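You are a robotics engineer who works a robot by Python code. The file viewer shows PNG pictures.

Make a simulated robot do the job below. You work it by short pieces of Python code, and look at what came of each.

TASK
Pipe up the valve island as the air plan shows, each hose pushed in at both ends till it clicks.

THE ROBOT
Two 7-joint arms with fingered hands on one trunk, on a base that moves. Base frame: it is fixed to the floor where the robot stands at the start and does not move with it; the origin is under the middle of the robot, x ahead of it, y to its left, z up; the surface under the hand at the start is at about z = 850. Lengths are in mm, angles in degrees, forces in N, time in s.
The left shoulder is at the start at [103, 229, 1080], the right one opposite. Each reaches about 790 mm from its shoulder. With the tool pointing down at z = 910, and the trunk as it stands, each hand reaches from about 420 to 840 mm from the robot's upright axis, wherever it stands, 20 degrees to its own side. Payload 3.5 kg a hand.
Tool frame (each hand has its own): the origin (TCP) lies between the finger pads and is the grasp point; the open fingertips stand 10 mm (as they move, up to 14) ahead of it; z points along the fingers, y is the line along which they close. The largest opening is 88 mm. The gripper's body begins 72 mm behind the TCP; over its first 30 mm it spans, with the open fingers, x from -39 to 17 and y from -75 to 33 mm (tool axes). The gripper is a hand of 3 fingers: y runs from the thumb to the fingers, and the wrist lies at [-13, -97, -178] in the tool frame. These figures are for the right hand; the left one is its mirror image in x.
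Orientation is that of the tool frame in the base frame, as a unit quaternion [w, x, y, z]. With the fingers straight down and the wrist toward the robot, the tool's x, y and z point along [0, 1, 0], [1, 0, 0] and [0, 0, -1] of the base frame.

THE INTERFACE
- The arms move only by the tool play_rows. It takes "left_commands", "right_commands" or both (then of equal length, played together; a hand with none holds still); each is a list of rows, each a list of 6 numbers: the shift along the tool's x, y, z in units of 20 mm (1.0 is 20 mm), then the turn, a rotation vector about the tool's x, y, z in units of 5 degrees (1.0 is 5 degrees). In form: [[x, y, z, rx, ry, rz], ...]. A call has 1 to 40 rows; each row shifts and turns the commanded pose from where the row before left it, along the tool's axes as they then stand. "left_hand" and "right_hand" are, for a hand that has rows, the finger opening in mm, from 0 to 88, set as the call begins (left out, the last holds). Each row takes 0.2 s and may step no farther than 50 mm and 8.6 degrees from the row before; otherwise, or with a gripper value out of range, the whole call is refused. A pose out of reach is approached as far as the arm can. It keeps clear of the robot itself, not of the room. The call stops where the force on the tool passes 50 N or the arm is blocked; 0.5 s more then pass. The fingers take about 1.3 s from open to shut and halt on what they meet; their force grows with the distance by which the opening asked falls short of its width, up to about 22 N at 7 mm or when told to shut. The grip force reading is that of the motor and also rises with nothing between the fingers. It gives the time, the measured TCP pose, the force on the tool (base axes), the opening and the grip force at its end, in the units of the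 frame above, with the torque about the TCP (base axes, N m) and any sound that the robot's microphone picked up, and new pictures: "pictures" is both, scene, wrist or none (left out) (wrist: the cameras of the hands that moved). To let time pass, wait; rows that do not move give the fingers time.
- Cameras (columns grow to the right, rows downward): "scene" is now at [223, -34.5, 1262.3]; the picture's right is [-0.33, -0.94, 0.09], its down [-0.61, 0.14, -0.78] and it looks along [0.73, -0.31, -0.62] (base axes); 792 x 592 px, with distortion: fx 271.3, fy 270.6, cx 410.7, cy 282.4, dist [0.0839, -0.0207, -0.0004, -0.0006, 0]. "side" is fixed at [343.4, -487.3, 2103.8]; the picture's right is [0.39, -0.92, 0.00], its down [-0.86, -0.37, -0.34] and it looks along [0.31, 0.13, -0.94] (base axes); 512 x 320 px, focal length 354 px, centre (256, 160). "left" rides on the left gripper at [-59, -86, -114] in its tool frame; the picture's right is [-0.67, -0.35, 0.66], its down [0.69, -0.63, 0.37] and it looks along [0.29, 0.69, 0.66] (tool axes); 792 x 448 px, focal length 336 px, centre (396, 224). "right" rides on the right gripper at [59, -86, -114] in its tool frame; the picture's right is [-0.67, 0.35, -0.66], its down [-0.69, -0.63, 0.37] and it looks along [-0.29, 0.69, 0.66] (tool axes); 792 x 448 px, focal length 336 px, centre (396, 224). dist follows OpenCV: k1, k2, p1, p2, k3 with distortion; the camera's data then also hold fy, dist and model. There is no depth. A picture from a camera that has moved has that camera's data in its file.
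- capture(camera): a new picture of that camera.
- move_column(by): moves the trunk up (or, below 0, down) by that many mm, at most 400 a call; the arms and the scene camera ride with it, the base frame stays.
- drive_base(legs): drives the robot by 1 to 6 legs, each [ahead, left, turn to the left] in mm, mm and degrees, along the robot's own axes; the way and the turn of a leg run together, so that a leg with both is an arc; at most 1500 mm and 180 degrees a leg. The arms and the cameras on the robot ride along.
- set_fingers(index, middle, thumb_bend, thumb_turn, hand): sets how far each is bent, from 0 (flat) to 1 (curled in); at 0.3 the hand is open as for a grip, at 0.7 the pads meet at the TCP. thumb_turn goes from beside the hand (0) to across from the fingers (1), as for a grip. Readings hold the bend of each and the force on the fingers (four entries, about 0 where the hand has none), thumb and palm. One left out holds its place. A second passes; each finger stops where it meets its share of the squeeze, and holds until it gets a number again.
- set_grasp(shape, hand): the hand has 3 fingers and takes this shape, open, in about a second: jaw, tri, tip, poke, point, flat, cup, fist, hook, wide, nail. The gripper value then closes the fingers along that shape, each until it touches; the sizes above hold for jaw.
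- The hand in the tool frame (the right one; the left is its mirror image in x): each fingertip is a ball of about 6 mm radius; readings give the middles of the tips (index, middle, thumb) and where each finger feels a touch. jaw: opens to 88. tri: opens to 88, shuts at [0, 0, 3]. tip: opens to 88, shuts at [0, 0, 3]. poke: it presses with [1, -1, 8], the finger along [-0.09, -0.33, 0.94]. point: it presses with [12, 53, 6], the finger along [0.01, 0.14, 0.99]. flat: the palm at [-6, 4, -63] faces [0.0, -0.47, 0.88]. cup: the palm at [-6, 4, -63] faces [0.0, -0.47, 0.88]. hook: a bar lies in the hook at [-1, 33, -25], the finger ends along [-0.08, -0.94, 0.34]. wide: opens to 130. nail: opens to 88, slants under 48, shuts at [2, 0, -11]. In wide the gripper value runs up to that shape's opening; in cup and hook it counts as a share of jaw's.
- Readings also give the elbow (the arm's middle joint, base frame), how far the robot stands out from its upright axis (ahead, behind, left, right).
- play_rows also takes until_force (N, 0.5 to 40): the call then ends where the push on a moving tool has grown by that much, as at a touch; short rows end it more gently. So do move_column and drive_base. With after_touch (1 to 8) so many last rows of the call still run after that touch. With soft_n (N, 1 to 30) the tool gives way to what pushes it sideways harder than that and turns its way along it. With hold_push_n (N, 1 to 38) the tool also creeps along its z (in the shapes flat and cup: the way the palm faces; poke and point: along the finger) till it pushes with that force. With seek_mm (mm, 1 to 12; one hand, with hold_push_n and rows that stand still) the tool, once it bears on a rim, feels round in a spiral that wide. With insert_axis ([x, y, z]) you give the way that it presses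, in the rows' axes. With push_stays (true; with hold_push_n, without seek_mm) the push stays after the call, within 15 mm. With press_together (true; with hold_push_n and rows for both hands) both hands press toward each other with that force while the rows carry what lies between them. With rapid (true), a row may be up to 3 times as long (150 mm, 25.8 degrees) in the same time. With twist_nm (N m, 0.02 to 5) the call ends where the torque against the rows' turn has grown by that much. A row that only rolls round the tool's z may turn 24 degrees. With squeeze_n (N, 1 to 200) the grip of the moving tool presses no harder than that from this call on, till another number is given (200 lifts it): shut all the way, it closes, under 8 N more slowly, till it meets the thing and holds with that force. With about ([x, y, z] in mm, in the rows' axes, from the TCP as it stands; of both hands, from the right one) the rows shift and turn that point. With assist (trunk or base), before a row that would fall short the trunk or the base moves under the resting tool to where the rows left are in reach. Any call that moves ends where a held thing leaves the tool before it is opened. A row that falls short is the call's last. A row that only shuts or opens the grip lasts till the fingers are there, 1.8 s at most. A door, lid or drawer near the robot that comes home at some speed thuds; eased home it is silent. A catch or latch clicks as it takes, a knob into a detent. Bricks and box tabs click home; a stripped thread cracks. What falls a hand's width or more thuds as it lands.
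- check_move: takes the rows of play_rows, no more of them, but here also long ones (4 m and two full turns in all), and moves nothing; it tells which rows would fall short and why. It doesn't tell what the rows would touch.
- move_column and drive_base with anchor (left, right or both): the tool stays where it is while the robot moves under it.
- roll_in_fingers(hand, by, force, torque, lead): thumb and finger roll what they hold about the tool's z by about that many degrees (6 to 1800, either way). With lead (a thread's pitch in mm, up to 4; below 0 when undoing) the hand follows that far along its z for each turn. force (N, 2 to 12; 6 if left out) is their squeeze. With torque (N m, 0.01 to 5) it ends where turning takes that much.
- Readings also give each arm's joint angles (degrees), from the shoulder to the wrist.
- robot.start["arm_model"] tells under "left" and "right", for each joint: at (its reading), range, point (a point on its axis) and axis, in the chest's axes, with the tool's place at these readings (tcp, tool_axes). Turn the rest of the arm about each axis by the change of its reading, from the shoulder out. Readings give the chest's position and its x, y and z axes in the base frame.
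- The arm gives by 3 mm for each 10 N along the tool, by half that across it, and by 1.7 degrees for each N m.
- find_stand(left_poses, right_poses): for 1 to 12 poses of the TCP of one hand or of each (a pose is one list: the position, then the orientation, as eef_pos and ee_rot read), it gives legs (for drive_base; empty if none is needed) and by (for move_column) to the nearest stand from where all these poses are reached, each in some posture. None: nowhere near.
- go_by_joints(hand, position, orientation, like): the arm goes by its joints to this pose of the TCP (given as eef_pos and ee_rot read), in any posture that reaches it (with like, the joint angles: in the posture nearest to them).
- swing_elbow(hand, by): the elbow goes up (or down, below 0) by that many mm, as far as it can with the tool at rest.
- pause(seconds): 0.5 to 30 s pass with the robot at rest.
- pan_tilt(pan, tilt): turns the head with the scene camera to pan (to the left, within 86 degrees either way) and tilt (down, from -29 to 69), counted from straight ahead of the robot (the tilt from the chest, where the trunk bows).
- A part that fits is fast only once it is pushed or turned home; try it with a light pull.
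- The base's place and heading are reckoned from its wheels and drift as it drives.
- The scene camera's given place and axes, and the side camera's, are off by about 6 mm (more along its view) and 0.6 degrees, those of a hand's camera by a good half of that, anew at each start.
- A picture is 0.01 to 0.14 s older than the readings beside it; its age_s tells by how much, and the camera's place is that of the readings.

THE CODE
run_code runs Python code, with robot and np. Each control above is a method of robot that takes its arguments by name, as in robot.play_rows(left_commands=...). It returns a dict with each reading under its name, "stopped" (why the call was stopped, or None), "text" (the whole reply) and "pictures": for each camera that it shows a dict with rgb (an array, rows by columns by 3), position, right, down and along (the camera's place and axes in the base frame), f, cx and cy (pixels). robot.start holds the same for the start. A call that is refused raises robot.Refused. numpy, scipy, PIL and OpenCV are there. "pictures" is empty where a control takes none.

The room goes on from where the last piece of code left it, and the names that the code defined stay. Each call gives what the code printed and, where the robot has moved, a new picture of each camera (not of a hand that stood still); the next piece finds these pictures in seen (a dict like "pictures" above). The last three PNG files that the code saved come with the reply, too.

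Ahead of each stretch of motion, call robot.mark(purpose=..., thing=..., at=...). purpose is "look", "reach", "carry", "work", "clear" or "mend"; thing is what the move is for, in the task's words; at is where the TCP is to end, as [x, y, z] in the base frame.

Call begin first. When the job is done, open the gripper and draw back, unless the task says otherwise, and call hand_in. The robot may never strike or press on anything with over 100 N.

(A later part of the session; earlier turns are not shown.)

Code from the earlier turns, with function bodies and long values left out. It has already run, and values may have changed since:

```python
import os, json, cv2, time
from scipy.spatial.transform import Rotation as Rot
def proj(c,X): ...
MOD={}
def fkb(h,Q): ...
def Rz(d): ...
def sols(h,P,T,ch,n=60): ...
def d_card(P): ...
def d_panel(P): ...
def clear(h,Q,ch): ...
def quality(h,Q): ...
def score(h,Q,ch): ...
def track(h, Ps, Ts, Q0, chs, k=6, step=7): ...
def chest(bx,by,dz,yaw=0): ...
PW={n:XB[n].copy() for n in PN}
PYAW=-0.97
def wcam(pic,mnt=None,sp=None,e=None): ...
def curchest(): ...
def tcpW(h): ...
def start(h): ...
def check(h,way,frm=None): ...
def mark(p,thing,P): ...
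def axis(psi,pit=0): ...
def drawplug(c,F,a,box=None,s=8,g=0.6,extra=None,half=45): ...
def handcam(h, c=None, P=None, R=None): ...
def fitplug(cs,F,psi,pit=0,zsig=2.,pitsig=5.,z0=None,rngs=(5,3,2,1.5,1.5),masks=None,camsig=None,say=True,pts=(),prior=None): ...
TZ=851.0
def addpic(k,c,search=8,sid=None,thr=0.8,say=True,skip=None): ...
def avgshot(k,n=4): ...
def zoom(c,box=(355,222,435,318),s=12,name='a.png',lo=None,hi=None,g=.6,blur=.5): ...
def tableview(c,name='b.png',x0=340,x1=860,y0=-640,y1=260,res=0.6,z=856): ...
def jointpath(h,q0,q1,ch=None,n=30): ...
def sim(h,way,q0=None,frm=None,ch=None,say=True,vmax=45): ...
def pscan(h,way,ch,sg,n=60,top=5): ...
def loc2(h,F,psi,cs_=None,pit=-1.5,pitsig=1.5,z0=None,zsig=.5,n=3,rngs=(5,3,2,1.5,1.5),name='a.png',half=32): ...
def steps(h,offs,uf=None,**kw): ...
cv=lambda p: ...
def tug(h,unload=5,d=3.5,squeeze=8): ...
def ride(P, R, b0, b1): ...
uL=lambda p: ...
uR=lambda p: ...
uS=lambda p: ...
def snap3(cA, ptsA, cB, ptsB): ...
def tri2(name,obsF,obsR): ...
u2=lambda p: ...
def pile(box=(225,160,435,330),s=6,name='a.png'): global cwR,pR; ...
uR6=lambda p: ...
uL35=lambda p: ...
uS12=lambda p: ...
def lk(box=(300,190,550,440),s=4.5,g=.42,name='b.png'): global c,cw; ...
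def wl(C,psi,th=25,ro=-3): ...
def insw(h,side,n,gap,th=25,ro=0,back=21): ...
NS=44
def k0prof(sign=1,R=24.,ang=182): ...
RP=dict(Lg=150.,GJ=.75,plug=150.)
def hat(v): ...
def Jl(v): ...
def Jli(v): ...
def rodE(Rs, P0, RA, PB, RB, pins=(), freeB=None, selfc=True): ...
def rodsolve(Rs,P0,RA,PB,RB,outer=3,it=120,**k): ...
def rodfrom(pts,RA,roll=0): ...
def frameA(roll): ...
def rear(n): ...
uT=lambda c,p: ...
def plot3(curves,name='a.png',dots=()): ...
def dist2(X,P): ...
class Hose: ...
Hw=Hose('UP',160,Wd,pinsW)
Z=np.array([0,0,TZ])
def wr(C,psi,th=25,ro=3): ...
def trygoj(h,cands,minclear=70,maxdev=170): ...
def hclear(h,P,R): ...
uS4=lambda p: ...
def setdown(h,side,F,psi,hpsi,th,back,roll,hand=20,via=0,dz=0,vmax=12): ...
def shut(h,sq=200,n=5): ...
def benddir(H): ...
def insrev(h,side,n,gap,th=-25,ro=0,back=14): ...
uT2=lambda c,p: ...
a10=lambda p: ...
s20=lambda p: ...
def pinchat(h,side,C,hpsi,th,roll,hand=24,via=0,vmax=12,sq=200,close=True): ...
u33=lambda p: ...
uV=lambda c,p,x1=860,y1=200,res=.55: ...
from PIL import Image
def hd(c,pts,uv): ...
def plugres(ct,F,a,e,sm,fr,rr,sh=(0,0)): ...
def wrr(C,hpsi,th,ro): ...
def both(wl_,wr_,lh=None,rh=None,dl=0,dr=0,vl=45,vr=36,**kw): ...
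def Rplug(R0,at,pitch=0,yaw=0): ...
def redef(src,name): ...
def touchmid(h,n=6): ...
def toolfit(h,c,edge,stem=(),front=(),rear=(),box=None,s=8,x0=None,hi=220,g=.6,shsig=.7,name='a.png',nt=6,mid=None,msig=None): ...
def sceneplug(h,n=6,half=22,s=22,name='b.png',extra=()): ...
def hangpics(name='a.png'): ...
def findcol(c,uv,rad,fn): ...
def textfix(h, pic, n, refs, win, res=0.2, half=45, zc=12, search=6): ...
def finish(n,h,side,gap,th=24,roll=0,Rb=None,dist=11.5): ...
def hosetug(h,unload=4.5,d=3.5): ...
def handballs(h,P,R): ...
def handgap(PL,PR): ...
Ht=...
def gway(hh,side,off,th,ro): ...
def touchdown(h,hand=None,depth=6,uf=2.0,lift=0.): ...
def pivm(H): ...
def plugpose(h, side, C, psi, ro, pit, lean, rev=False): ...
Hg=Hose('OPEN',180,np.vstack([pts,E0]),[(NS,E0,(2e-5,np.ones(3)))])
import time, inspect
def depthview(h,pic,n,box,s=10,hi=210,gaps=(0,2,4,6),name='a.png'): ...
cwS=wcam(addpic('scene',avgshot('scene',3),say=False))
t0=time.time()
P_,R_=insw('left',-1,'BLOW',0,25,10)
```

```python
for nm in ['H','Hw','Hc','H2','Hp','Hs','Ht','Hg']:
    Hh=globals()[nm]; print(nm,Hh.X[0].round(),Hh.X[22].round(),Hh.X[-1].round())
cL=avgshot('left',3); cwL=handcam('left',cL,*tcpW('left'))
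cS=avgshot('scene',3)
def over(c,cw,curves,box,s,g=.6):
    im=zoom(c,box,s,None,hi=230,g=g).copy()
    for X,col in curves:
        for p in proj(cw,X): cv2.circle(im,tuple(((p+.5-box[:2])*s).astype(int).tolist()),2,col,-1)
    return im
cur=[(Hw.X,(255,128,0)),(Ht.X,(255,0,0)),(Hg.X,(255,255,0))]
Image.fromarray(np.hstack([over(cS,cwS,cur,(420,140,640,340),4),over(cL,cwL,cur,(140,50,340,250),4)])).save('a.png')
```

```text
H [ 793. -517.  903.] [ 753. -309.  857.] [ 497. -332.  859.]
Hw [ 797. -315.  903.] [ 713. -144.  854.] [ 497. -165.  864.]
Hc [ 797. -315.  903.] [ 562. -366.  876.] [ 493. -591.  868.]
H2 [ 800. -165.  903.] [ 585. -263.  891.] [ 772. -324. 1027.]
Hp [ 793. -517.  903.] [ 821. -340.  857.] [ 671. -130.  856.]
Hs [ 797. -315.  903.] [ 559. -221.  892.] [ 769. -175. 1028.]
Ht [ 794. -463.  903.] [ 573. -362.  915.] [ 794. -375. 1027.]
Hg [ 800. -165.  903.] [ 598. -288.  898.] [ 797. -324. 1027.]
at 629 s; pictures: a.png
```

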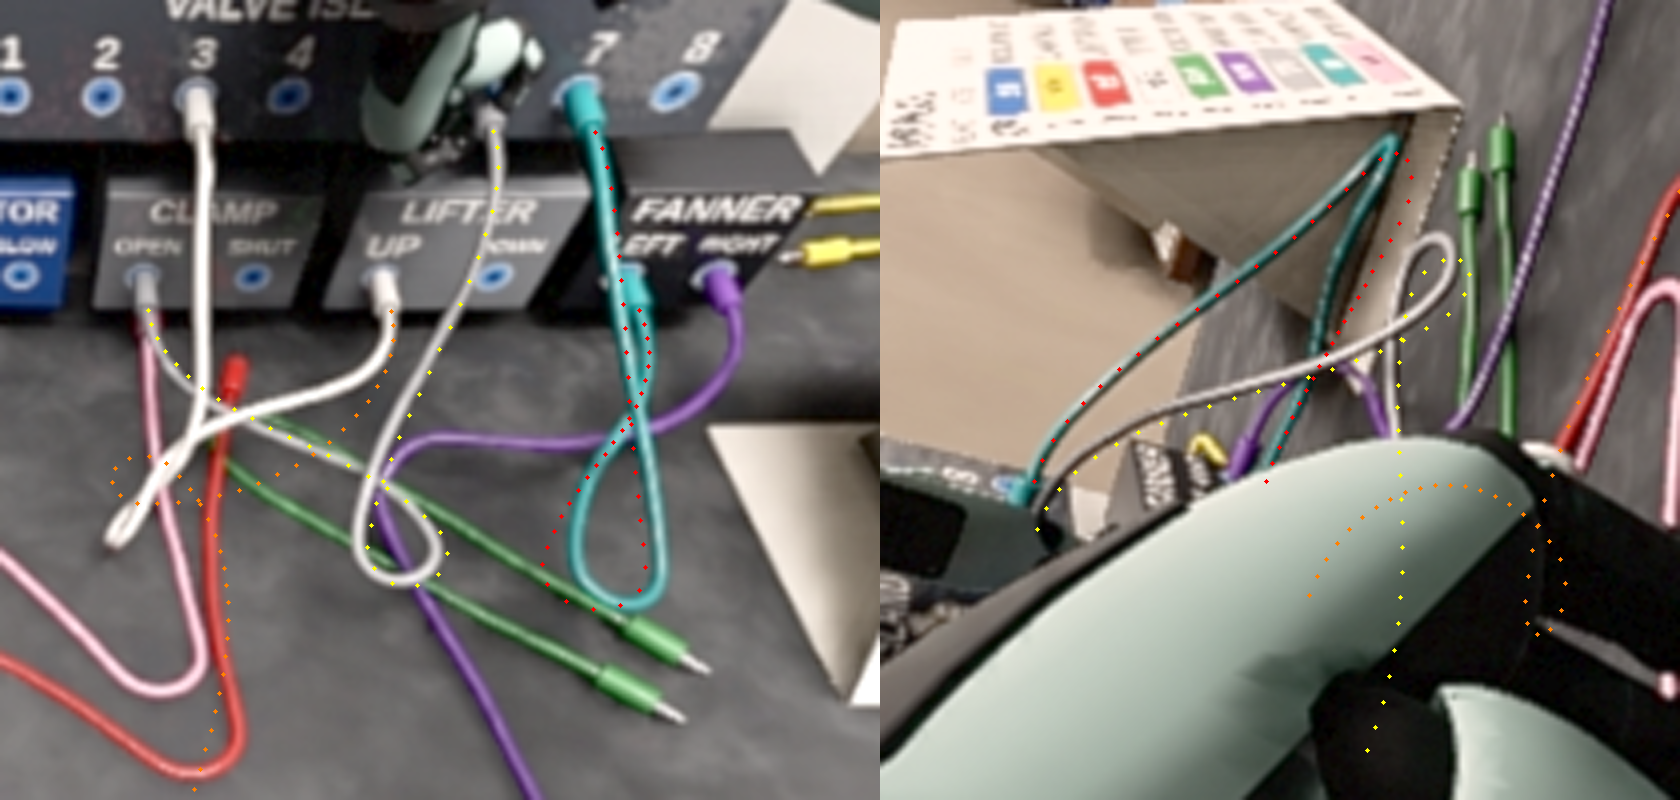

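```python
def plugline(n): return np.array([PW[n]+Rz(PYAW)@[-x,0,0] for x in (0,10,20,28)])
def obst(h,P,R,X,r=3):
    B,rr=handballs(h,P,R); ex=np.array([(B[2]+B[7])/2]); B=np.vstack([B,ex]); rr=np.r_[rr,36]
    return (np.linalg.norm(B[:,None]-X[None],axis=2)-rr[:,None]-r).min().round()
UP7=np.vstack([plugline('7'),Ht.X[-4:]]); UP6=np.vstack([plugline('6'),Hg.X[-4:]])
for hh,side in (('right',1),('left',-1)):
  for th in (20,28,36,45,55):
    for ro in (-20,-10,0,10,20):
        P_,R_=insw(hh,side,'DOWN',-15.5,th,ro,back=19); B,rr=handballs(hh,P_,R_)
        print(hh,th,ro,'wrist',(B[7]-Z).round(),'card',(d_card(B)-rr).min().round(),'panel',(d_panel(B)-rr).min().round(),'p7',obst(hh,P_,R_,UP7,7),'p6',obst(hh,P_,R_,UP6,7),'tealup',obst(hh,P_,R_,Ht.X[24:-4]),'teallow',obst(hh,P_,R_,Ht.X[:24]),'grey',obst(hh,P_,R_,Hg.X),'UPplug',obst(hh,P_,R_,plugline('UP'),7))
```

```text
right 20 -20 wrist [ 761. -419.  237.] card 66.0 panel 8.0 p7 -13.0 p6 32.0 tealup 8.0 teallow 49.0 grey 36.0 UPplug 16.0
right 20 -10 wrist [ 760. -450.  228.] card 44.0 panel 8.0 p7 3.0 p6 51.0 tealup 18.0 teallow 42.0 grey 55.0 UPplug 22.0
right 20 0 wrist [ 760. -480.  214.] card 35.0 panel 8.0 p7 21.0 p6 53.0 tealup 32.0 teallow 34.0 grey 57.0 UPplug 29.0
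right 20 10 wrist [ 759. -507.  195.] card 38.0 panel 8.0 p7 38.0 p6 57.0 tealup 47.0 teallow 27.0 grey 61.0 UPplug 36.0
right 20 20 wrist [ 759. -529.  171.] card 37.0 panel 12.0 p7 39.0 p6 64.0 tealup 48.0 teallow 21.0 grey 68.0 UPplug 43.0
right 28 -20 wrist [ 739. -421.  230.] card 55.0 panel 17.0 p7 -12.0 p6 35.0 tealup -2.0 teallow 48.0 grey 39.0 UPplug 16.0
right 28 -10 wrist [ 738. -451.  220.] card 33.0 panel 17.0 p7 4.0 p6 51.0 tealup 11.0 teallow 41.0 grey 55.0 UPplug 21.0
right 28 0 wrist [ 738. -480.  206.] card 21.0 panel 17.0 p7 21.0 p6 53.0 tealup 27.0 teallow 33.0 grey 57.0 UPplug 28.0
right 28 10 wrist [ 737. -505.  187.] card 23.0 panel 17.0 p7 38.0 p6 58.0 tealup 43.0 teallow 27.0 grey 62.0 UPplug 35.0
right 28 20 wrist [ 737. -526.  164.] card 31.0 panel 17.0 p7 40.0 p6 65.0 tealup 45.0 teallow 22.0 grey 69.0 UPplug 42.0
right 36 -20 wrist [ 718. -424.  220.] card 46.0 panel 21.0 p7 -10.0 p6 39.0 tealup -6.0 teallow 46.0 grey 43.0 UPplug 16.0
right 36 -10 wrist [ 717. -453.  210.] card 23.0 panel 21.0 p7 5.0 p6 53.0 tealup 9.0 teallow 39.0 grey 56.0 UPplug 21.0
right 36 0 wrist [ 717. -479.  195.] card 10.0 panel 21.0 p7 22.0 p6 55.0 tealup 25.0 teallow 32.0 grey 59.0 UPplug 27.0
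right 36 10 wrist [ 717. -503.  177.] card 10.0 panel 21.0 p7 39.0 p6 59.0 tealup 41.0 teallow 26.0 grey 63.0 UPplug 34.0
right 36 20 wrist [ 716. -522.  154.] card 21.0 panel 21.0 p7 40.0 p6 65.0 tealup 44.0 teallow 21.0 grey 69.0 UPplug 41.0
right 45 -20 wrist [ 696. -429.  205.] card 37.0 panel 25.0 p7 -0.0 p6 45.0 tealup -4.0 teallow 39.0 grey 48.0 UPplug 17.0
right 45 -10 wrist [ 696. -455.  195.] card 15.0 panel 25.0 p7 13.0 p6 57.0 tealup 10.0 teallow 33.0 grey 58.0 UPplug 21.0
right 45 0 wrist [ 696. -479.  180.] card 1.0 panel 25.0 p7 27.0 p6 58.0 tealup 25.0 teallow 27.0 grey 60.0 UPplug 27.0
right 45 10 wrist [ 695. -500.  162.] card -0.0 panel 25.0 p7 43.0 p6 61.0 tealup 40.0 teallow 23.0 grey 64.0 UPplug 33.0
right 45 20 wrist [ 695. -517.  140.] card 9.0 panel 25.0 p7 43.0 p6 66.0 tealup 45.0 teallow 21.0 grey 70.0 UPplug 39.0
right 55 -20 wrist [ 676. -436.  186.] card 29.0 panel 28.0 p7 14.0 p6 55.0 tealup 0.0 teallow 28.0 grey 56.0 UPplug 19.0
right 55 -10 wrist [ 675. -458.  174.] card 9.0 panel 28.0 p7 25.0 p6 63.0 tealup 12.0 teallow 23.0 grey 62.0 UPplug 22.0
right 55 0 wrist [ 675. -478.  159.] card -4.0 panel 28.0 p7 38.0 p6 63.0 tealup 25.0 teallow 21.0 grey 63.0 UPplug 26.0
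right 55 10 wrist [ 675. -496.  141.] card -6.0 panel 28.0 p7 49.0 p6 66.0 tealup 38.0 teallow 20.0 grey 66.0 UPplug 31.0
right 55 20 wrist [ 674. -509.  120.] card 1.0 panel 28.0 p7 49.0 p6 69.0 tealup 47.0 teallow 13.0 grey 71.0 UPplug 37.0
left 20 -20 wrist [ 764. -239.  171.] card 164.0 panel 11.0 p7 38.0 p6 8.0 tealup 47.0 teallow 54.0 grey 10.0 UPplug 10.0
left 20 -10 wrist [ 764. -262.  195.] card 158.0 panel 8.0 p7 23.0 p6 -13.0 tealup 35.0 teallow 46.0 grey -9.0 UPplug 16.0
left 20 0 wrist [ 763. -288.  214.] card 153.0 panel 8.0 p7 5.0 p6 -31.0 tealup 20.0 teallow 39.0 grey -27.0 UPplug 24.0
left 20 10 wrist [ 763. -318.  228.] card 148.0 panel 8.0 p7 -12.0 p6 -19.0 tealup 9.0 teallow 33.0 grey -17.0 UPplug 31.0
left 20 20 wrist [ 762. -349.  237.] card 127.0 panel 8.0 p7 -20.0 p6 3.0 tealup 5.0 teallow 27.0 grey -1.0 UPplug 39.0
left 28 -20 wrist [ 742. -241.  164.] card 162.0 panel 17.0 p7 39.0 p6 8.0 tealup 44.0 teallow 53.0 grey 5.0 UPplug 10.0
left 28 -10 wrist [ 742. -263.  187.] card 157.0 panel 17.0 p7 24.0 p6 -15.0 tealup 29.0 teallow 46.0 grey -14.0 UPplug 16.0
left 28 0 wrist [ 741. -288.  206.] card 152.0 panel 17.0 p7 6.0 p6 -32.0 tealup 14.0 teallow 39.0 grey -28.0 UPplug 23.0
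left 28 10 wrist [ 741. -316.  220.] card 147.0 panel 17.0 p7 -10.0 p6 -19.0 tealup 0.0 teallow 32.0 grey -15.0 UPplug 30.0
left 28 20 wrist [ 740. -346.  230.] card 124.0 panel 17.0 p7 -19.0 p6 3.0 tealup -7.0 teallow 27.0 grey -2.0 UPplug 38.0
left 36 -20 wrist [ 721. -244.  154.] card 160.0 panel 21.0 p7 40.0 p6 11.0 tealup 43.0 teallow 51.0 grey -4.0 UPplug 11.0
left 36 -10 wrist [ 721. -264.  177.] card 155.0 panel 21.0 p7 24.0 p6 -7.0 tealup 28.0 teallow 44.0 grey -20.0 UPplug 16.0
left 36 0 wrist [ 720. -288.  195.] card 151.0 panel 21.0 p7 8.0 p6 -21.0 tealup 11.0 teallow 37.0 grey -28.0 UPplug 22.0
left 36 10 wrist [ 720. -314.  210.] card 146.0 panel 21.0 p7 -8.0 p6 -15.0 tealup -4.0 teallow 32.0 grey -14.0 UPplug 29.0
left 36 20 wrist [ 719. -342.  220.] card 124.0 panel 21.0 p7 -18.0 p6 3.0 tealup -13.0 teallow 27.0 grey -4.0 UPplug 36.0
left 45 -20 wrist [ 700. -249.  140.] card 159.0 panel 24.0 p7 43.0 p6 20.0 tealup 44.0 teallow 48.0 grey -14.0 UPplug 12.0
left 45 -10 wrist [ 699. -266.  162.] card 154.0 panel 24.0 p7 30.0 p6 9.0 tealup 28.0 teallow 42.0 grey -27.0 UPplug 16.0
left 45 0 wrist [ 699. -287.  180.] card 150.0 panel 24.0 p7 15.0 p6 -2.0 tealup 13.0 teallow 36.0 grey -28.0 UPplug 21.0
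left 45 10 wrist [ 699. -311.  195.] card 145.0 panel 24.0 p7 1.0 p6 -2.0 tealup -1.0 teallow 31.0 grey -12.0 UPplug 28.0
left 45 20 wrist [ 698. -337.  205.] card 128.0 panel 25.0 p7 -8.0 p6 8.0 tealup -12.0 teallow 27.0 grey -5.0 UPplug 35.0
left 55 -20 wrist [ 679. -256.  120.] card 157.0 panel 28.0 p7 49.0 p6 34.0 tealup 43.0 teallow 45.0 grey -24.0 UPplug 13.0
left 55 -10 wrist [ 679. -270.  141.] card 152.0 panel 28.0 p7 40.0 p6 25.0 tealup 30.0 teallow 39.0 grey -37.0 UPplug 16.0
left 55 0 wrist [ 678. -287.  159.] card 149.0 panel 28.0 p7 27.0 p6 20.0 tealup 17.0 teallow 34.0 grey -26.0 UPplug 21.0
left 55 10 wrist [ 678. -307.  174.] card 145.0 panel 28.0 p7 16.0 p6 16.0 tealup 4.0 teallow 30.0 grey -11.0 UPplug 26.0
left 55 20 wrist [ 678. -329.  186.] card 134.0 panel 28.0 p7 8.0 p6 20.0 tealup -7.0 teallow 27.0 grey -2.0 UPplug 32.0
at 629 s; pictures: none, as the robot has not moved
```

```python
for dz in (130,200):
  for by in (-49,-110,-180,-260,-340):
    ch=chest(160,by,dz,0); out=[]
    for th,ro0,ro1 in ((22,-14,-5),):
        way=[insw('right',1,'DOWN',50,th,ro0,19),insw('right',1,'DOWN',15,th,(ro0+ro1)/2+2,19),insw('right',1,'DOWN',-16,th,ro1,19)]
        v,q,sc=pscan('right',way,ch,1); 
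        if q is not None:
            QQ,S=track('right',[w[0] for w in way[1:]],[w[1] for w in way[1:]],q[None],ch); e,e2,b=clear('right',QQ[0],ch)
            p,R_,pts,axs=fkb('right',QQ[0]); el=ch[0]+pts[-1,3]@ch[1].T
            print(dz,by,'R DOWN',round(v),q.round().astype(int),sc,'arm',e.round(),'hand',e2.round(),'elbow',el.round())
for by in (-340,-420,-490,-560,-640):
    ch=chest(160,by,130,0)
    for sg in (1,-1):
        out=[]
        for ro in (35,50):
            way=[insrev('left',-1,'8',60,-18,ro),insrev('left',-1,'8',-16,-18,ro)]
            v,q,_=pscan('left',way,ch,sg); out.append((ro,round(v),None if q is None else q.round().astype(int).tolist()))
        print(by,sg,'L 8 rev',out)
    out=[]
    for ro in (20,35,50):
        way=[insw('left',-1,'8',60,22,ro),insw('left',-1,'8',-16,22,ro)]
        v,q,_=pscan('left',way,ch,-1); out.append((ro,round(v),None if q is None else q.round().astype(int).tolist()))
    print(by,'L 8 fwd',out)
```

```text
130 -49 R DOWN 13 [ 66  -3  73  72 113 130  -6] [29, 12] arm [50. 40.] hand [22. 11.] elbow [ 504. -330. 1110.]
130 -110 R DOWN 23 [ 50   0  38  77 141 131  19] [24, 25] arm [41. 37.] hand [22. 11.] elbow [ 495. -342. 1078.]
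130 -180 R DOWN 17 [ 49  -6  31  80 142 127  29] [18, 20] arm [32. 30.] hand [22. 11.] elbow [ 483. -374. 1059.]
130 -260 R DOWN 13 [ 48  -9  19  78 148 119  45] [12, 14] arm [22. 18.] hand [22. 11.] elbow [ 471. -425. 1051.]
130 -340 R DOWN 7 [ 51 -16  16  72 147 110  55] [8, 7] arm [10.  7.] hand [22. 11.] elbow [ 468. -473. 1064.]
200 -49 R DOWN -125 [  75   48 -115   50  -31   43   49] [-107, -124] arm [25. 31.] hand [20. 26.] elbow [ 462. -377. 1177.]
200 -110 R DOWN -115 [ 82  -3 127  57  97  83   3] [10, -115] arm [39. 25.] hand [22. 27.] elbow [ 467. -417. 1175.]
200 -180 R DOWN -252 [  49   34  -44   60 -127   69   82] [0, -252] arm [-1. 83.] hand [22.  2.] elbow [ 484. -385. 1208.]
200 -260 R DOWN -111 [  78   32 -105   59  -70   33  100] [-11, -111] arm [-12. -15.] hand [22. 22.] elbow [ 476. -501. 1177.]
200 -340 R DOWN -126 [  92   13 -137   51  -12   23   81] [-6, -126] arm [ -7. -13.] hand [22. 20.] elbow [ 478. -530. 1194.]
-340 1 L 8 rev [(35, -115, [100, 14, -80, 58, -127, 99, -45]), (50, 5, [98, 23, -81, 68, -115, 80, -34])]
-340 -1 L 8 rev [(35, -148, [127, 5, -134, 57, 161, -63, 169]), (50, 5, [123, 16, -125, 68, 150, -48, 167])]
-340 L 8 fwd [(20, -111, [73, -10, -10, 59, 59, -117, -22]), (35, -139, [86, -4, -35, 46, 74, -114, -15]), (50, -163, [102, -16, -33, 11, 64, -105, -29])]
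-420 1 L 8 rev [(35, 21, [102, 30, -89, 75, -118, 90, -40]), (50, 31, [84, 33, -64, 81, -133, 94, -43])]
-420 -1 L 8 rev [(35, 7, [131, 16, -139, 74, 157, -51, 163]), (50, 8, [124, 29, -128, 81, 144, -42, 164])]
-420 L 8 fwd [(20, 21, [102, 33, -91, 76, 114, -62, -21]), (35, 1, [101, 24, -85, 68, 112, -84, -14]), (50, -119, [88, 10, -57, 57, 94, -123, -6])]
-490 1 L 8 rev [(35, 35, [105, 41, -97, 84, -111, 82, -39]), (50, 41, [94, 48, -84, 88, -110, 75, -39])]
-490 -1 L 8 rev [(35, 6, [128, 29, -136, 84, 142, -50, 166]), (50, 12, [122, 40, -128, 88, 138, -42, 160])]
-490 L 8 fwd [(20, 34, [102, 44, -94, 84, 116, -59, -26]), (35, 27, [110, 36, -103, 79, 119, -68, -22]), (50, 14, [111, 27, -105, 72, 120, -83, -16])]
-560 1 L 8 rev [(35, 38, [91, 52, -80, 90, -126, 94, -49]), (50, 28, [114, 54, -119, 91, -77, 49, -45])]
-560 -1 L 8 rev [(35, 9, [128, 39, -138, 89, 136, -48, 162]), (50, 18, [120, 51, -128, 91, 136, -43, 154])]
-560 L 8 fwd [(20, 40, [77, 50, -59, 88, 106, -85, -24]), (35, 37, [90, 47, -76, 86, 107, -88, -19]), (50, 31, [104, 40, -97, 82, 112, -88, -16])]
-640 1 L 8 rev [(35, 46, [99, 63, -95, 93, -112, 80, -52]), (50, 45, [79, 66, -70, 92, -111, 81, -59])]
-640 -1 L 8 rev [(35, 10, [120, 56, -128, 92, 124, -57, 162]), (50, 17, [118, 61, -130, 91, 138, -45, 143])]
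-640 L 8 fwd [(20, 42, [87, 64, -79, 90, 118, -68, -41]), (35, 42, [103, 59, -99, 90, 115, -69, -33]), (50, 40, [95, 52, -87, 88, 107, -93, -20])]
at 629 s; pictures: none, as the robot has not moved
```

```python
h='right'; P,R=start(h); P=tcpW(h)[0]
wayR=[(P-R[:,2]*18+[-2,0,0],R),(P-R[:,2]*36+[-12,0,4],R),wrr((700,-265,275),10,15,-35),wrr((600,-250,260),50,0,-5)]
qR,_=sim('right',wayR)
ch=chest(160,-110,130,0)
F,psi,pit=fitplug([cwS],np.array([625,87,TZ+7.]),78,0,zsig=.5,pitsig=1.5); Image.fromarray(drawplug(cwS,F,axis(psi,pit))).save('a.png')
Fr,psir=F,psi; C=F-18*axis(psi,0)-Z
print('left'); 
wayL=[wl(C+[0,0,70],psi),wl(C,psi),wl(C+[-10,-10,60],psi,35),plugpose('left',-1,(490,10,300),70,0,40,25),plugpose('left',-1,(420,200,280),95,0,40,25),plugpose('left',-1,(400,400,220),105,0,35,25)]
Pl,Rl=start('left')
qL,_=sim('left',wayL,frm=(Pl+[0,-61,0],Rl),ch=ch)
print('right pick')
for Cx,hp in (((540,20,7),115),((560,-20,7),130),((500,60,7),100)):
    sim('right',[wrr((560,-200,200),90,-10,0),wrr(np.array(Cx)+[0,0,70],hp,-18,0),wrr(Cx,hp,-18,0)],q0=qR,frm=(wayR[-1][0]+[0,-61,0],wayR[-1][1]),ch=ch)
```

```text
0 q [  99   40  -99   59 -123   91   86] minscore 39 lim 39 arm 126 hand 22 body 247
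1 q [ 103   41 -104   66 -119   90   91] minscore 43 lim 43 arm 146 hand 39 body 246
2 q [ 103   62  -84   89 -106   93   92] minscore 48 lim 48 arm 185 hand 71 body 258
3 q [100  66 -87  90 -77 109  47] minscore 54 lim 54 arm 201 hand 150 body 284
plug [627.7  85.  858. ] psi 71.1 pit -0.0 cam shifts [0. 0.]
left
Traceback (most recent call last):
  File "code436", line 9, in <module>
    Pl,Rl=start('left')
          ~~~~~^^^^^^^^
  File "code20", line 27, in start
    def start(h): return CMD.get(h) or tcpW(h)
                                       ~~~~^^^
  File "code20", line 4, in tcpW
    def tcpW(h): return b2w(st[h+'_eef_pos']),Rb2w()@qR(st[h+'_ee_rot'])
                                                     ~~^^^^^^^^^^^^^^^^^
TypeError: 'numpy.ndarray' object is not callable
at 629 s; pictures: a.png
```

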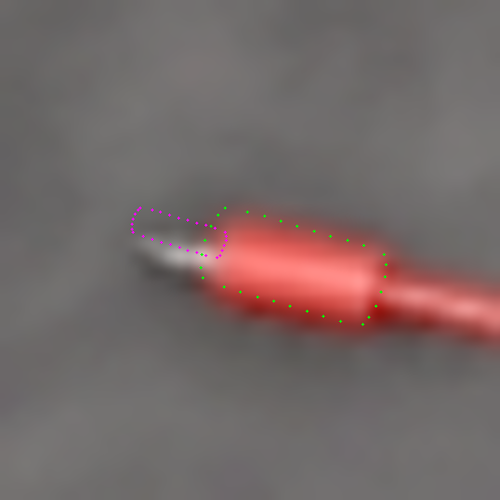

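```python
q_r=qR
def qR(q): return Rot.from_quat([q[1],q[2],q[3],q[0]]).as_matrix()
print(tcpW('right')[0], np.degrees(Rot.from_matrix(tcpW('right')[1].T@start('right')[1]).magnitude()))
psi=psir=78; Fr=np.array([624,86,TZ+7.]); C=Fr-18*axis(psi,0)-Z
wayL=[wl(C+[0,0,70],psi),wl(C,psi),wl(C+[-10,-10,60],psi,35),plugpose('left',-1,(490,10,300),70,0,40,25),plugpose('left',-1,(420,200,280),95,0,40,25),plugpose('left',-1,(400,400,220),105,0,35,25)]
Pl,Rl=start('left')
q_l,_=sim('left',wayL,frm=(Pl+[0,-61,0],Rl),ch=ch)
print('right pick')
for Cx,hp in (((540,20,7),115),((560,-20,7),130),((500,60,7),100)):
    sim('right',[wrr((560,-200,200),90,-10,0),wrr(np.array(Cx)+[0,0,70],hp,-18,0),wrr(Cx,hp,-18,0)],q0=q_r,frm=(wayR[-1][0]+[0,-61,0],wayR[-1][1]),ch=ch)
```

```text
[ 811.77 -333.91 1021.4 ] 0.03751619700403989
0 q [  20    8  -18  122   24 -119   40] minscore 13 lim 13 arm 25 hand 89 body 63
1 q [  16   15  -25  115   17 -103   43] minscore 25 lim 25 arm 29 hand 19 body 43
2 q [  17    3  -24  120    6 -115   32] minscore 24 lim 24 arm 31 hand 48 body 31
3 q [  37  -20  -43  138  -11 -161    8] minscore 3 lim 3 arm 24 hand 114 body -1
4 q [  23  -20  -21  141  -57 -124  -19] minscore -178 lim 3 arm 47 hand 233 body -36
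5 q [ -63   99   52  141   77 -127   90] minscore -239 lim 3 arm 23 hand 205 body -27
right pick
0 q [ 110   37 -102   85  -79  118   23] minscore 45 lim 45 arm 187 hand 156 body 220
1 q [  99  -20  -94   26 -119  141  -10] minscore -117 lim 3 arm 193 hand 95 body 114
2 q [  94  -20 -114   25  -93  124    1] minscore -148 lim 2 arm 159 hand 25 body 116
0 q [ 110   37 -102   85  -79  118   23] minscore 45 lim 45 arm 187 hand 156 body 220
1 q [  99  -20 -100   25 -129  148  -32] minscore 3 lim 3 arm 194 hand 91 body 115
2 q [  87  -20  -90   26 -142  139  -24] minscore -112 lim 3 arm 150 hand 26 body 116
0 q [ 110   37 -102   85  -79  118   23] minscore 45 lim 45 arm 187 hand 156 body 220
1 q [ 100  -20  -83   28 -109  128   19] minscore -133 lim 3 arm 197 hand 109 body 113
2 q [  72  -20  -68    5 -116  147   20] minscore -240 lim -15 arm 67 hand 3 body 110
at 629 s; pictures: none, as the robot has not moved
```

```python
for by in (-49,-80,-110):
    ch=chest(160,by,130,0); out=[]
    for ro in (-20,-35,-50):
        way=[insw('right',1,'2',60,22,ro),insw('right',1,'2',-16,22,ro)]
        v,q,_=pscan('right',way,ch,1); out.append((ro,round(v),None if q is None else q.round().astype(int).tolist()))
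    print(by,'R 2 fwd',out)
    out=[]
    for ro in (-8,0,8):
        way=[insw('left',-1,'BLOW',60,25,ro),insw('left',-1,'BLOW',-16,25,ro)]
        v,q,_=pscan('left',way,ch,-1); out.append((ro,round(v),None if q is None else q.round().astype(int).tolist()))
    print(by,'L BLOW',out)
    for Cx,hp in (((540,20,7),-65),((560,-20,7),-50),((600,40,7),-50),((520,-100,7),-35)):
        v,q,_=pscan('right',[wr(np.array(Cx)+[0,0,70],hp),wr(Cx,hp)],ch,1); print('   R pick',Cx,hp,round(v),None if q is None else q.round().astype(int).tolist())
    way=[wl(C+[0,0,70],psi),wl(C,psi),plugpose('left',-1,(590,60,120),50,0,20,25),plugpose('left',-1,(540,60,320),10,0,45,25),plugpose('left',-1,(480,300,260),10,0,40,25)]
    v,q,sc=pscan('left',way,ch,-1); print('   L drag',round(v),q.round(),sc)
```

```text
-49 R 2 fwd [(-20, 33, [110, 43, -107, 83, -82, 49, 123]), (-35, 25, [92, 35, -74, 78, -129, 92, 113]), (-50, 10, [99, 28, -85, 70, -131, 100, 109])]
-49 L BLOW [(-8, 15, [91, 30, -106, 72, 142, -11, -73]), (0, 13, [92, 28, -103, 72, 112, -20, -41]), (8, 9, [93, 26, -101, 70, 104, -31, -30])]
   R pick (540, 20, 7) -65 17 [132, -2, -121, 107, -136, 71, -84]
   R pick (560, -20, 7) -50 12 [42, 11, -56, 117, 136, 123, 160]
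   R pick (600, 40, 7) -50 14 [119, 8, -118, 100, -150, 67, -103]
   R pick (520, -100, 7) -35 -48 [-4, -19, -26, 135, 135, 106, 93]
   L drag -272 [ 103.   39. -115.  119.   69.  -93.  126.] [28, 12, -167, -272]
-80 R 2 fwd [(-20, 29, [91, 38, -75, 80, -115, 74, 121]), (-35, 17, [111, 30, -104, 73, -96, 68, 122]), (-50, -104, [121, 17, -124, 64, -81, 71, 116])]
-80 L BLOW [(-8, 21, [81, 36, -90, 76, 115, -21, -54]), (0, 21, [94, 32, -109, 75, 123, -16, -52]), (8, 18, [105, 25, -123, 74, 136, -14, -55])]
   R pick (540, 20, 7) -65 15 [122, -1, -114, 100, -141, 84, -98]
   R pick (560, -20, 7) -50 14 [35, 0, -50, 111, 127, 120, 150]
   R pick (600, 40, 7) -50 17 [132, -5, -129, 93, -134, 49, -89]
   R pick (520, -100, 7) -35 12 [12, 1, -38, 132, 137, 111, 121]
   L drag -168 [  44.   38.  -50.  121.   55. -128.   89.] [26, 10, -168, -167]
-110 R 2 fwd [(-20, 23, [108, 34, -101, 76, -88, 54, 127]), (-35, 4, [98, 26, -81, 68, -123, 88, 117]), (-50, -116, [102, 16, -86, 58, -130, 101, 107])]
-110 L BLOW [(-8, 25, [81, 41, -91, 78, 122, -21, -61]), (0, 26, [77, 38, -83, 78, 100, -35, -40]), (8, 24, [91, 36, -102, 77, 105, -29, -35])]
   R pick (540, 20, 7) -65 13 [122, -5, -112, 93, -139, 84, -102]
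   R pick (560, -20, 7) -50 12 [120, 6, -117, 106, -152, 73, -100]
   R pick (600, 40, 7) -50 15 [122, -3, -118, 86, -138, 62, -107]
   R pick (520, -100, 7) -35 15 [25, 9, -48, 129, 140, 114, 138]
   L drag -183 [  32.   32.  -35.  123.   45. -125.   71.] [24, 8, -160, -183]
at 629 s; pictures: none, as the robot has not moved
```

```python
ch=chest(160,-80,130,0)
for pos in ((560,50,260),(500,180,240),(470,350,200)):
    print(pos)
    for pit,ro in ((15,0),(35,0),(15,30),(35,30),(35,-30)):
        row=[]
        for hd_ in (-30,0,30,60,90,120):
            P_,R_=plugpose('left',-1,pos,hd_,ro,pit,25); Q,pts=sols('left',P_,R_,ch,50)
            Q=Q[Q[:,5]<0] if len(Q) else Q
            row.append(int(score('left',Q,ch).max()) if len(Q) else -99)
        print('  pit',pit,'ro',ro,row)
print(MOD['left']['lim'])
```

```text
(560, 50, 260)
  pit 15 ro 0 [17, 9, 3, 3, 7, 17]
  pit 35 ro 0 [9, -99, -99, 6, 13, 6]
  pit 15 ro 30 [7, 5, 13, 24, 20, -99]
  pit 35 ro 30 [3, -99, 5, 21, 8, -99]
  pit 35 ro -30 [22, 7, -99, -99, 10, 16]
(500, 180, 240)
  pit 15 ro 0 [14, 3, -99, -99, -99, 6]
  pit 35 ro 0 [10, -99, -99, -99, -99, 9]
  pit 15 ro 30 [-99, -99, -99, 5, 11, 17]
  pit 35 ro 30 [-99, -99, -99, -99, 14, 4]
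  pit 35 ro -30 [16, 10, -99, -99, -99, 4]
(470, 350, 200)
  pit 15 ro 0 [9, 21, 7, -99, -99, 4]
  pit 35 ro 0 [5, 19, 3, -99, -99, 6]
  pit 15 ro 30 [15, 6, -99, 3, 10, 17]
  pit 35 ro 30 [16, -99, -99, -99, 5, 18]
  pit 35 ro -30 [27, 11, 14, 3, -99, -99]
[[ -66.  170.]
 [ -23.  147.]
 [-147.  147.]
 [   2.  144.]
 [-164.  164.]
 [-164.  164.]
 [-172.  172.]]
at 629 s; pictures: none, as the robot has not moved
```

```python
def downway(th=22,ro0=-14,ro1=-5): return [wr((640,-400,300),0,th+15,-15),wr((725,-425,150),0,th+5,-22),insw('right',1,'DOWN',50,th,ro0,19),insw('right',1,'DOWN',15,th,(ro0+ro1)/2+2,19),insw('right',1,'DOWN',-16,th,ro1,19)]
def allsol(h,P,R,ch,n=150):
    Q,pts=sols(h,P,R,ch,n)
    if not len(Q): return
    sc=score(h,Q,ch); e,e2,b=clear(h,Q,ch); idx=[]
    for i in np.argsort(-sc):
        if sc[i]>0 and all(np.abs(Q[i]-Q[j]).max()>30 for j in idx): idx.append(i)
    for i in idx[:10]: print('   ',Q[i].round().astype(int),'sc',round(sc[i]),'arm',round(e[i]),'hand',round(e2[i]),'lim',round(quality(h,Q[i][None])[0]),'elbow',(ch[0]+ch[1]@fkb(h,Q[i][None])[2][0,3]).round())
for by in (20,-49,-130):
    ch=chest(160,by,130,0); print(by,'DOWN'); allsol('right',*insw('right',1,'DOWN',0,22,-6,19),ch)
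    print(by,'pick'); allsol('right',*wr((730,-40,7),-40),ch)
```

```text
20 DOWN
20 pick
    [ 58  33 -64  87  42 -60  34] sc 56 arm 124 hand 19 lim 56 elbow [ 462. -319. 1052.]
    [ 81  37 -98  88  39 -46  62] sc 49 arm 149 hand 19 lim 49 elbow [ 506. -304. 1154.]
    [ 38  14 -30  86  35 -73   5] sc 37 arm 56 hand 19 lim 37 elbow [ 397. -257.  957.]
    [ 100   29 -127   87   28  -36   94] sc 20 arm 168 hand 19 lim 20 elbow [ 522. -241. 1229.]
    [ 31 -14   1  86  19 -77 -28] sc 9 arm 36 hand 19 lim 9 elbow [ 346. -133.  937.]
    [ 31 -16   4  86 155  77 107] sc 7 arm 39 hand 19 lim 7 elbow [ 344. -124.  940.]
-49 DOWN
    [  75   10   89   46   10 -113 -101] sc 26 arm 47 hand 27 lim 26 elbow [ 505. -298. 1102.]
    [ 76  10  90  46 115 113   4] sc 26 arm 47 hand 27 lim 26 elbow [ 506. -297. 1104.]
    [  62   15   51   45   50 -117  -83] sc 25 arm 37 hand 27 lim 25 elbow [ 482. -334. 1059.]
    [ 54  35  -5  45  96 -97 -75] sc 12 arm 12 hand 27 lim 25 elbow [ 455. -417. 1064.]
    [  54   36   -7   45 -142   96   47] sc 11 arm 11 hand 27 lim 22 elbow [ 455. -419. 1065.]
    [  91   48 -135   45 -153  -57 -117] sc 10 arm 10 hand 27 lim 11 elbow [ 491. -421. 1211.]
    [ 61  16  48  45 154 116  20] sc 10 arm 36 hand 27 lim 10 elbow [ 480. -338. 1057.]
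    [ 93  18 141  45  77  91   2] sc 6 arm 43 hand 27 lim 6 elbow [ 522. -310. 1181.]
    [  93   19  144   45  -53  -89 -125] sc 3 arm 42 hand 27 lim 3 elbow [ 522. -312. 1186.]
    [  81   54 -104   46  -38   58   47] sc 3 arm 3 hand 27 lim 26 elbow [ 475. -449. 1184.]
-49 pick
    [ 80  26 -94  80  44 -52  60] sc 49 arm 145 hand 19 lim 49 elbow [ 513. -319. 1134.]
    [ 53  17 -52  79  36 -68  27] sc 40 arm 102 hand 19 lim 40 elbow [ 451. -316. 1009.]
    [ 37  -9 -15  78  17 -73  -9] sc 14 arm 47 hand 19 lim 14 elbow [ 372. -215.  948.]
    [ 36 -13 -10  78 154  73 126] sc 10 arm 47 hand 19 lim 10 elbow [ 363. -197.  949.]
    [ 108   11 -138   79   33  -31  108] sc 9 arm 172 hand 19 lim 9 elbow [ 514. -213. 1243.]
    [  97   21 -119   79 -159   40 -117] sc 5 arm 162 hand 19 lim 5 elbow [ 524. -270. 1205.]
-130 DOWN
    [  58    6   40   56   54 -116  -73] sc 28 arm 28 hand 27 lim 29 elbow [ 469. -372. 1031.]
    [ 92   1 123  57  94  97   3] sc 24 arm 45 hand 27 lim 24 elbow [ 514. -307. 1161.]
    [  93    1  124   57  -27  -97 -118] sc 23 arm 45 hand 27 lim 23 elbow [ 515. -307. 1162.]
    [ 67  -1  65  57 133 118  16] sc 22 arm 39 hand 27 lim 22 elbow [ 483. -332. 1058.]
    [  71   -3   75   57   22 -116  -90] sc 20 arm 42 hand 27 lim 20 elbow [ 489. -320. 1073.]
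    [  52   25    0   56 -156   99   55] sc 5 arm 5 hand 27 lim 8 elbow [ 454. -457. 1033.]
    [ 52  26  -1  56  86 -99 -64] sc 4 arm 4 hand 27 lim 36 elbow [ 454. -459. 1034.]
    [  99   42 -144   56   12   45   35] sc 3 arm 3 hand 27 lim 3 elbow [ 506. -462. 1241.]
    [ 100   42 -144   56 -145  -45 -122] sc 2 arm 2 hand 27 lim 3 elbow [ 506. -462. 1241.]
-130 pick
    [ 80  11 -89  65  47 -54  55] sc 34 arm 140 hand 19 lim 34 elbow [ 506. -325. 1115.]
    [ 62   6 -58  64  34 -65  33] sc 29 arm 118 hand 19 lim 29 elbow [ 467. -325. 1033.]
    [  99    6 -120   64   54  -38   76] sc 27 arm 160 hand 19 lim 27 elbow [ 510. -278. 1190.]
    [  91   10 -107   65 -152   46 -137] sc 12 arm 152 hand 19 lim 12 elbow [ 513. -303. 1161.]
    [ 46 -13 -22  63  11 -68   3] sc 10 arm 76 hand 19 lim 10 elbow [ 397. -262.  980.]
    [ 46 -12 -24  63 155  68 147] sc 9 arm 76 hand 19 lim 9 elbow [ 400. -266.  980.]
    [ 110   -3 -141   64 -139   25  -97] sc 6 arm 169 hand 19 lim 6 elbow [ 490. -226. 1223.]
at 629 s; pictures: none, as the robot has not moved
```

```python
ch=curchest(); h='right'; P,R=start(h); P=tcpW(h)[0]
Pt,Rt=wr((725,-35,130),-40,30); Qs,_=sols(h,Pt,Rt,ch,120); Qs=Qs[(Qs[:,5]<0)&(score(h,Qs,ch)>20)]
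res=[]
for pos in ((700,-270,300),(680,-200,300)):
  for hp in (-40,-20,0):
    for th in (35,55):
      for ro in (-30,-10,10):
        way=[(P-R[:,2]*36+[-12,0,4],R),wr((735,-268,265),-3,30,-48),wr(pos,hp,th,ro)]
        q,o=sim(h,way,say=False); sc=min(a for a,b in o); hc=min(b for a,b in o)
        if sc<8: continue
        for qt in Qs[np.argsort(np.abs(Qs-q).sum(1))[:1]]:
            jp=jointpath(h,q,qt); res.append((jp['dev'],pos,hp,th,ro,round(sc),round(hc),q.round().astype(int).tolist(),qt.round().astype(int).tolist(),jp))
for x in sorted(res,key=lambda x:x[0])[:10]: print(x)
```

```text
(66, (700, -270, 300), 0, 55, 10, 30, 39, [96, 90, -94, 114, -48, 9, 85], [108, 29, -112, 92, 56, -51, 74], {'arm': 184, 'hand': 62, 'tcp': 61, 'body': 208, 'dev': 66, 'zmin': 972, 'maxj': 104})
(79, (700, -270, 300), 0, 55, -10, 29, 39, [121, 84, -117, 115, -93, 19, 121], [114, 25, -121, 91, 55, -45, 81], {'arm': 213, 'hand': 72, 'tcp': 72, 'body': 182, 'dev': 79, 'zmin': 972, 'maxj': 148})
(88, (700, -270, 300), 0, 55, -30, 28, 39, [123, 78, -114, 116, -111, 40, 120], [114, 25, -121, 91, 55, -45, 81], {'arm': 213, 'hand': 82, 'tcp': 87, 'body': 182, 'dev': 88, 'zmin': 972, 'maxj': 166})
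(92, (680, -200, 300), 0, 55, -30, 24, 39, [134, 66, -122, 120, -120, 38, 143], [114, 25, -121, 91, 55, -45, 81], {'arm': 213, 'hand': 85, 'tcp': 93, 'body': 182, 'dev': 92, 'zmin': 972, 'maxj': 175})
(92, (680, -200, 300), 0, 55, -10, 20, 39, [116, 78, -106, 122, -124, 29, 152], [114, 25, -121, 91, 55, -45, 81], {'arm': 213, 'hand': 84, 'tcp': 93, 'body': 182, 'dev': 92, 'zmin': 972, 'maxj': 179})
(102, (700, -270, 300), -20, 55, -30, 28, 39, [122, 72, -110, 116, -130, 60, 144], [114, 25, -121, 91, 55, -45, 81], {'arm': 213, 'hand': 85, 'tcp': 96, 'body': 182, 'dev': 102, 'zmin': 972, 'maxj': 185})
(108, (700, -270, 300), 0, 35, -30, 41, 39, [118, 72, -103, 103, -97, 63, 108], [114, 25, -121, 91, 55, -45, 81], {'arm': 213, 'hand': 84, 'tcp': 92, 'body': 182, 'dev': 108, 'zmin': 972, 'maxj': 151})
(108, (680, -200, 300), 0, 55, 10, 12, 39, [85, 83, -76, 122, -127, 19, 160], [108, 29, -112, 92, 56, -51, 74], {'arm': 204, 'hand': 81, 'tcp': 88, 'body': 208, 'dev': 108, 'zmin': 972, 'maxj': 184})
(118, (680, -200, 300), 0, 35, -30, 37, 39, [123, 63, -106, 107, -98, 61, 122], [114, 25, -121, 91, 55, -45, 81], {'arm': 213, 'hand': 86, 'tcp': 97, 'body': 182, 'dev': 118, 'zmin': 972, 'maxj': 153})
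(122, (700, -270, 300), -20, 35, -30, 41, 39, [114, 68, -97, 103, -112, 75, 130], [114, 25, -121, 91, 55, -45, 81], {'arm': 213, 'hand': 86, 'tcp': 97, 'body': 182, 'dev': 122, 'zmin': 972, 'maxj': 167})
at 629 s; pictures: none, as the robot has not moved
```

```python
cwS=wcam(addpic('scene',avgshot('scene',6),say=False))
F,psi,pit=fitplug([cwS],np.array([744,58,TZ+7.]),56,0,zsig=.5,pitsig=1.5); Image.fromarray(drawplug(cwS,F,axis(psi,pit))).save('a.png')
Fp,psip=F,psi; C=F-18*axis(psi,0)-Z
wayL=[wl(C+[-15,10,75],psi),wl(C,psi),plugpose('left',-1,(735,110,55),68,0,8,25),plugpose('left',-1,(690,390,140),82,10,20,25),plugpose('left',-1,(700,150,260),40,15,25,25),plugpose('left',-1,(665,-220,260),0,25,25,25)]
q_l,_=sim('left',wayL)
for hd_ in (-20,0,20,40):
    for ro in (0,25):
        P_,R_=plugpose('left',-1,(665,-220,250),hd_,ro,20,25); print(hd_,ro,sim('left',[wayL[3],wayL[4],(P_,R_)],say=False)[0].round(),np.round(sim('left',[wayL[3],wayL[4],(P_,R_)],say=False)[1][-1]))
```

```text
plug [742.1  55.1 858. ] psi 56.1 pit -0.2 cam shifts [0.  0.1]
0 q [ 43  22 -34  99  39 -94  34] minscore 28 lim 28 arm 73 hand 85 body 163
1 q [ 51  29 -55  86  35 -74  46] minscore 50 lim 50 arm 109 hand 19 body 199
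2 q [ 48  31 -46  93  37 -97  50] minscore 51 lim 51 arm 126 hand 43 body 220
3 q [  31   34    0  101   36 -114   17] minscore 42 lim 42 arm 62 hand 72 body 153
4 q [  49    5   -2  114   42 -138   -6] minscore 26 lim 26 arm 77 hand 152 body 143
5 q [101   6 -69  76  74 -94  14] minscore 24 lim 24 arm 102 hand 129 body 139
-20 0 [ 84.  19. -58.  85.  80. -58. -28.] [ 26. 135.]
-20 25 [ 99.  13. -69.  79.  81. -77. -12.] [ 25. 132.]
0 0 [ 89.  17. -65.  89.  63. -67.  10.] [ 26. 131.]
0 25 [ 99.   5. -66.  72.  78. -94.  11.] [ 23. 128.]
20 0 [ 98.  12. -73.  85.  62. -83.  41.] [ 25. 128.]
20 25 [  99.   -6.  -59.   59.   74. -112.   28.] [ 17. 125.]
40 0 [  97.    2.  -68.   74.   65. -106.   58.] [ 24. 125.]
40 25 [ 106.  -18.  -54.   34.   73. -117.   39.] [  5. 122.]
at 629 s; pictures: a.png
```

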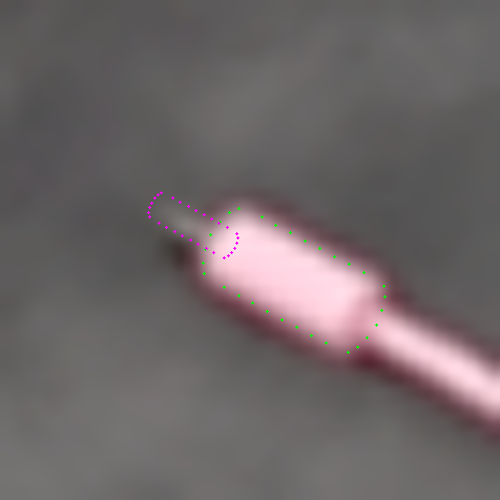

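```python
h='right'; P,R=start(h); P=P+[3,0,0]
wayR=[(P-R[:,2]*16+[-1,0,0],R),(P-R[:,2]*36+[-12,0,4],R),wr((735,-268,265),-3,30,-48),wr((690,-265,305),0,48,-15)]
print(check('right',wayR)); print(check('left',wayL[:1]))
mark('reach','pink hose',wayL[0][0])
r=both(wayL[:1],wayR,lh=26,rh=22,dr=2,vr=22)
cwS=wcam(addpic('scene',avgshot('scene',4),say=False))
h='left'; F,psi,pit=loc2(h,Fp,psip,cwS)
```

```text
('every row is in reach', 8)
('every row is in reach', 9)
left t=633.7 P=[721.1  54.1 923.7] F=[0.2 0.2 0.3] M=[0.02 0.01 0.01] w=26.0 g=0.1 q=[ 58  39 -58 101  48 -86  55] el=[ 457.  314. 1079.] err=[-0.7 -0.1 -0. ] 0.2deg
right t=633.7 P=[ 698.6 -265.5 1150.2] F=[ 0.2 -0.2 -1.1] M=[-0.01 -0.02  0.  ] w=22.4 g=0.0 q=[  76   79  -53  115 -112   62  110] el=[ 383. -538. 1253.] err=[-0.6 -0.   0.5] 0.6deg
plug [742.   54.3 857.6] psi 53.9 pit -1.7 cam shifts [ 0.1  0.  -0.2 -0.1]
at 634 s; pictures: scene, right, left, side, a.png
```

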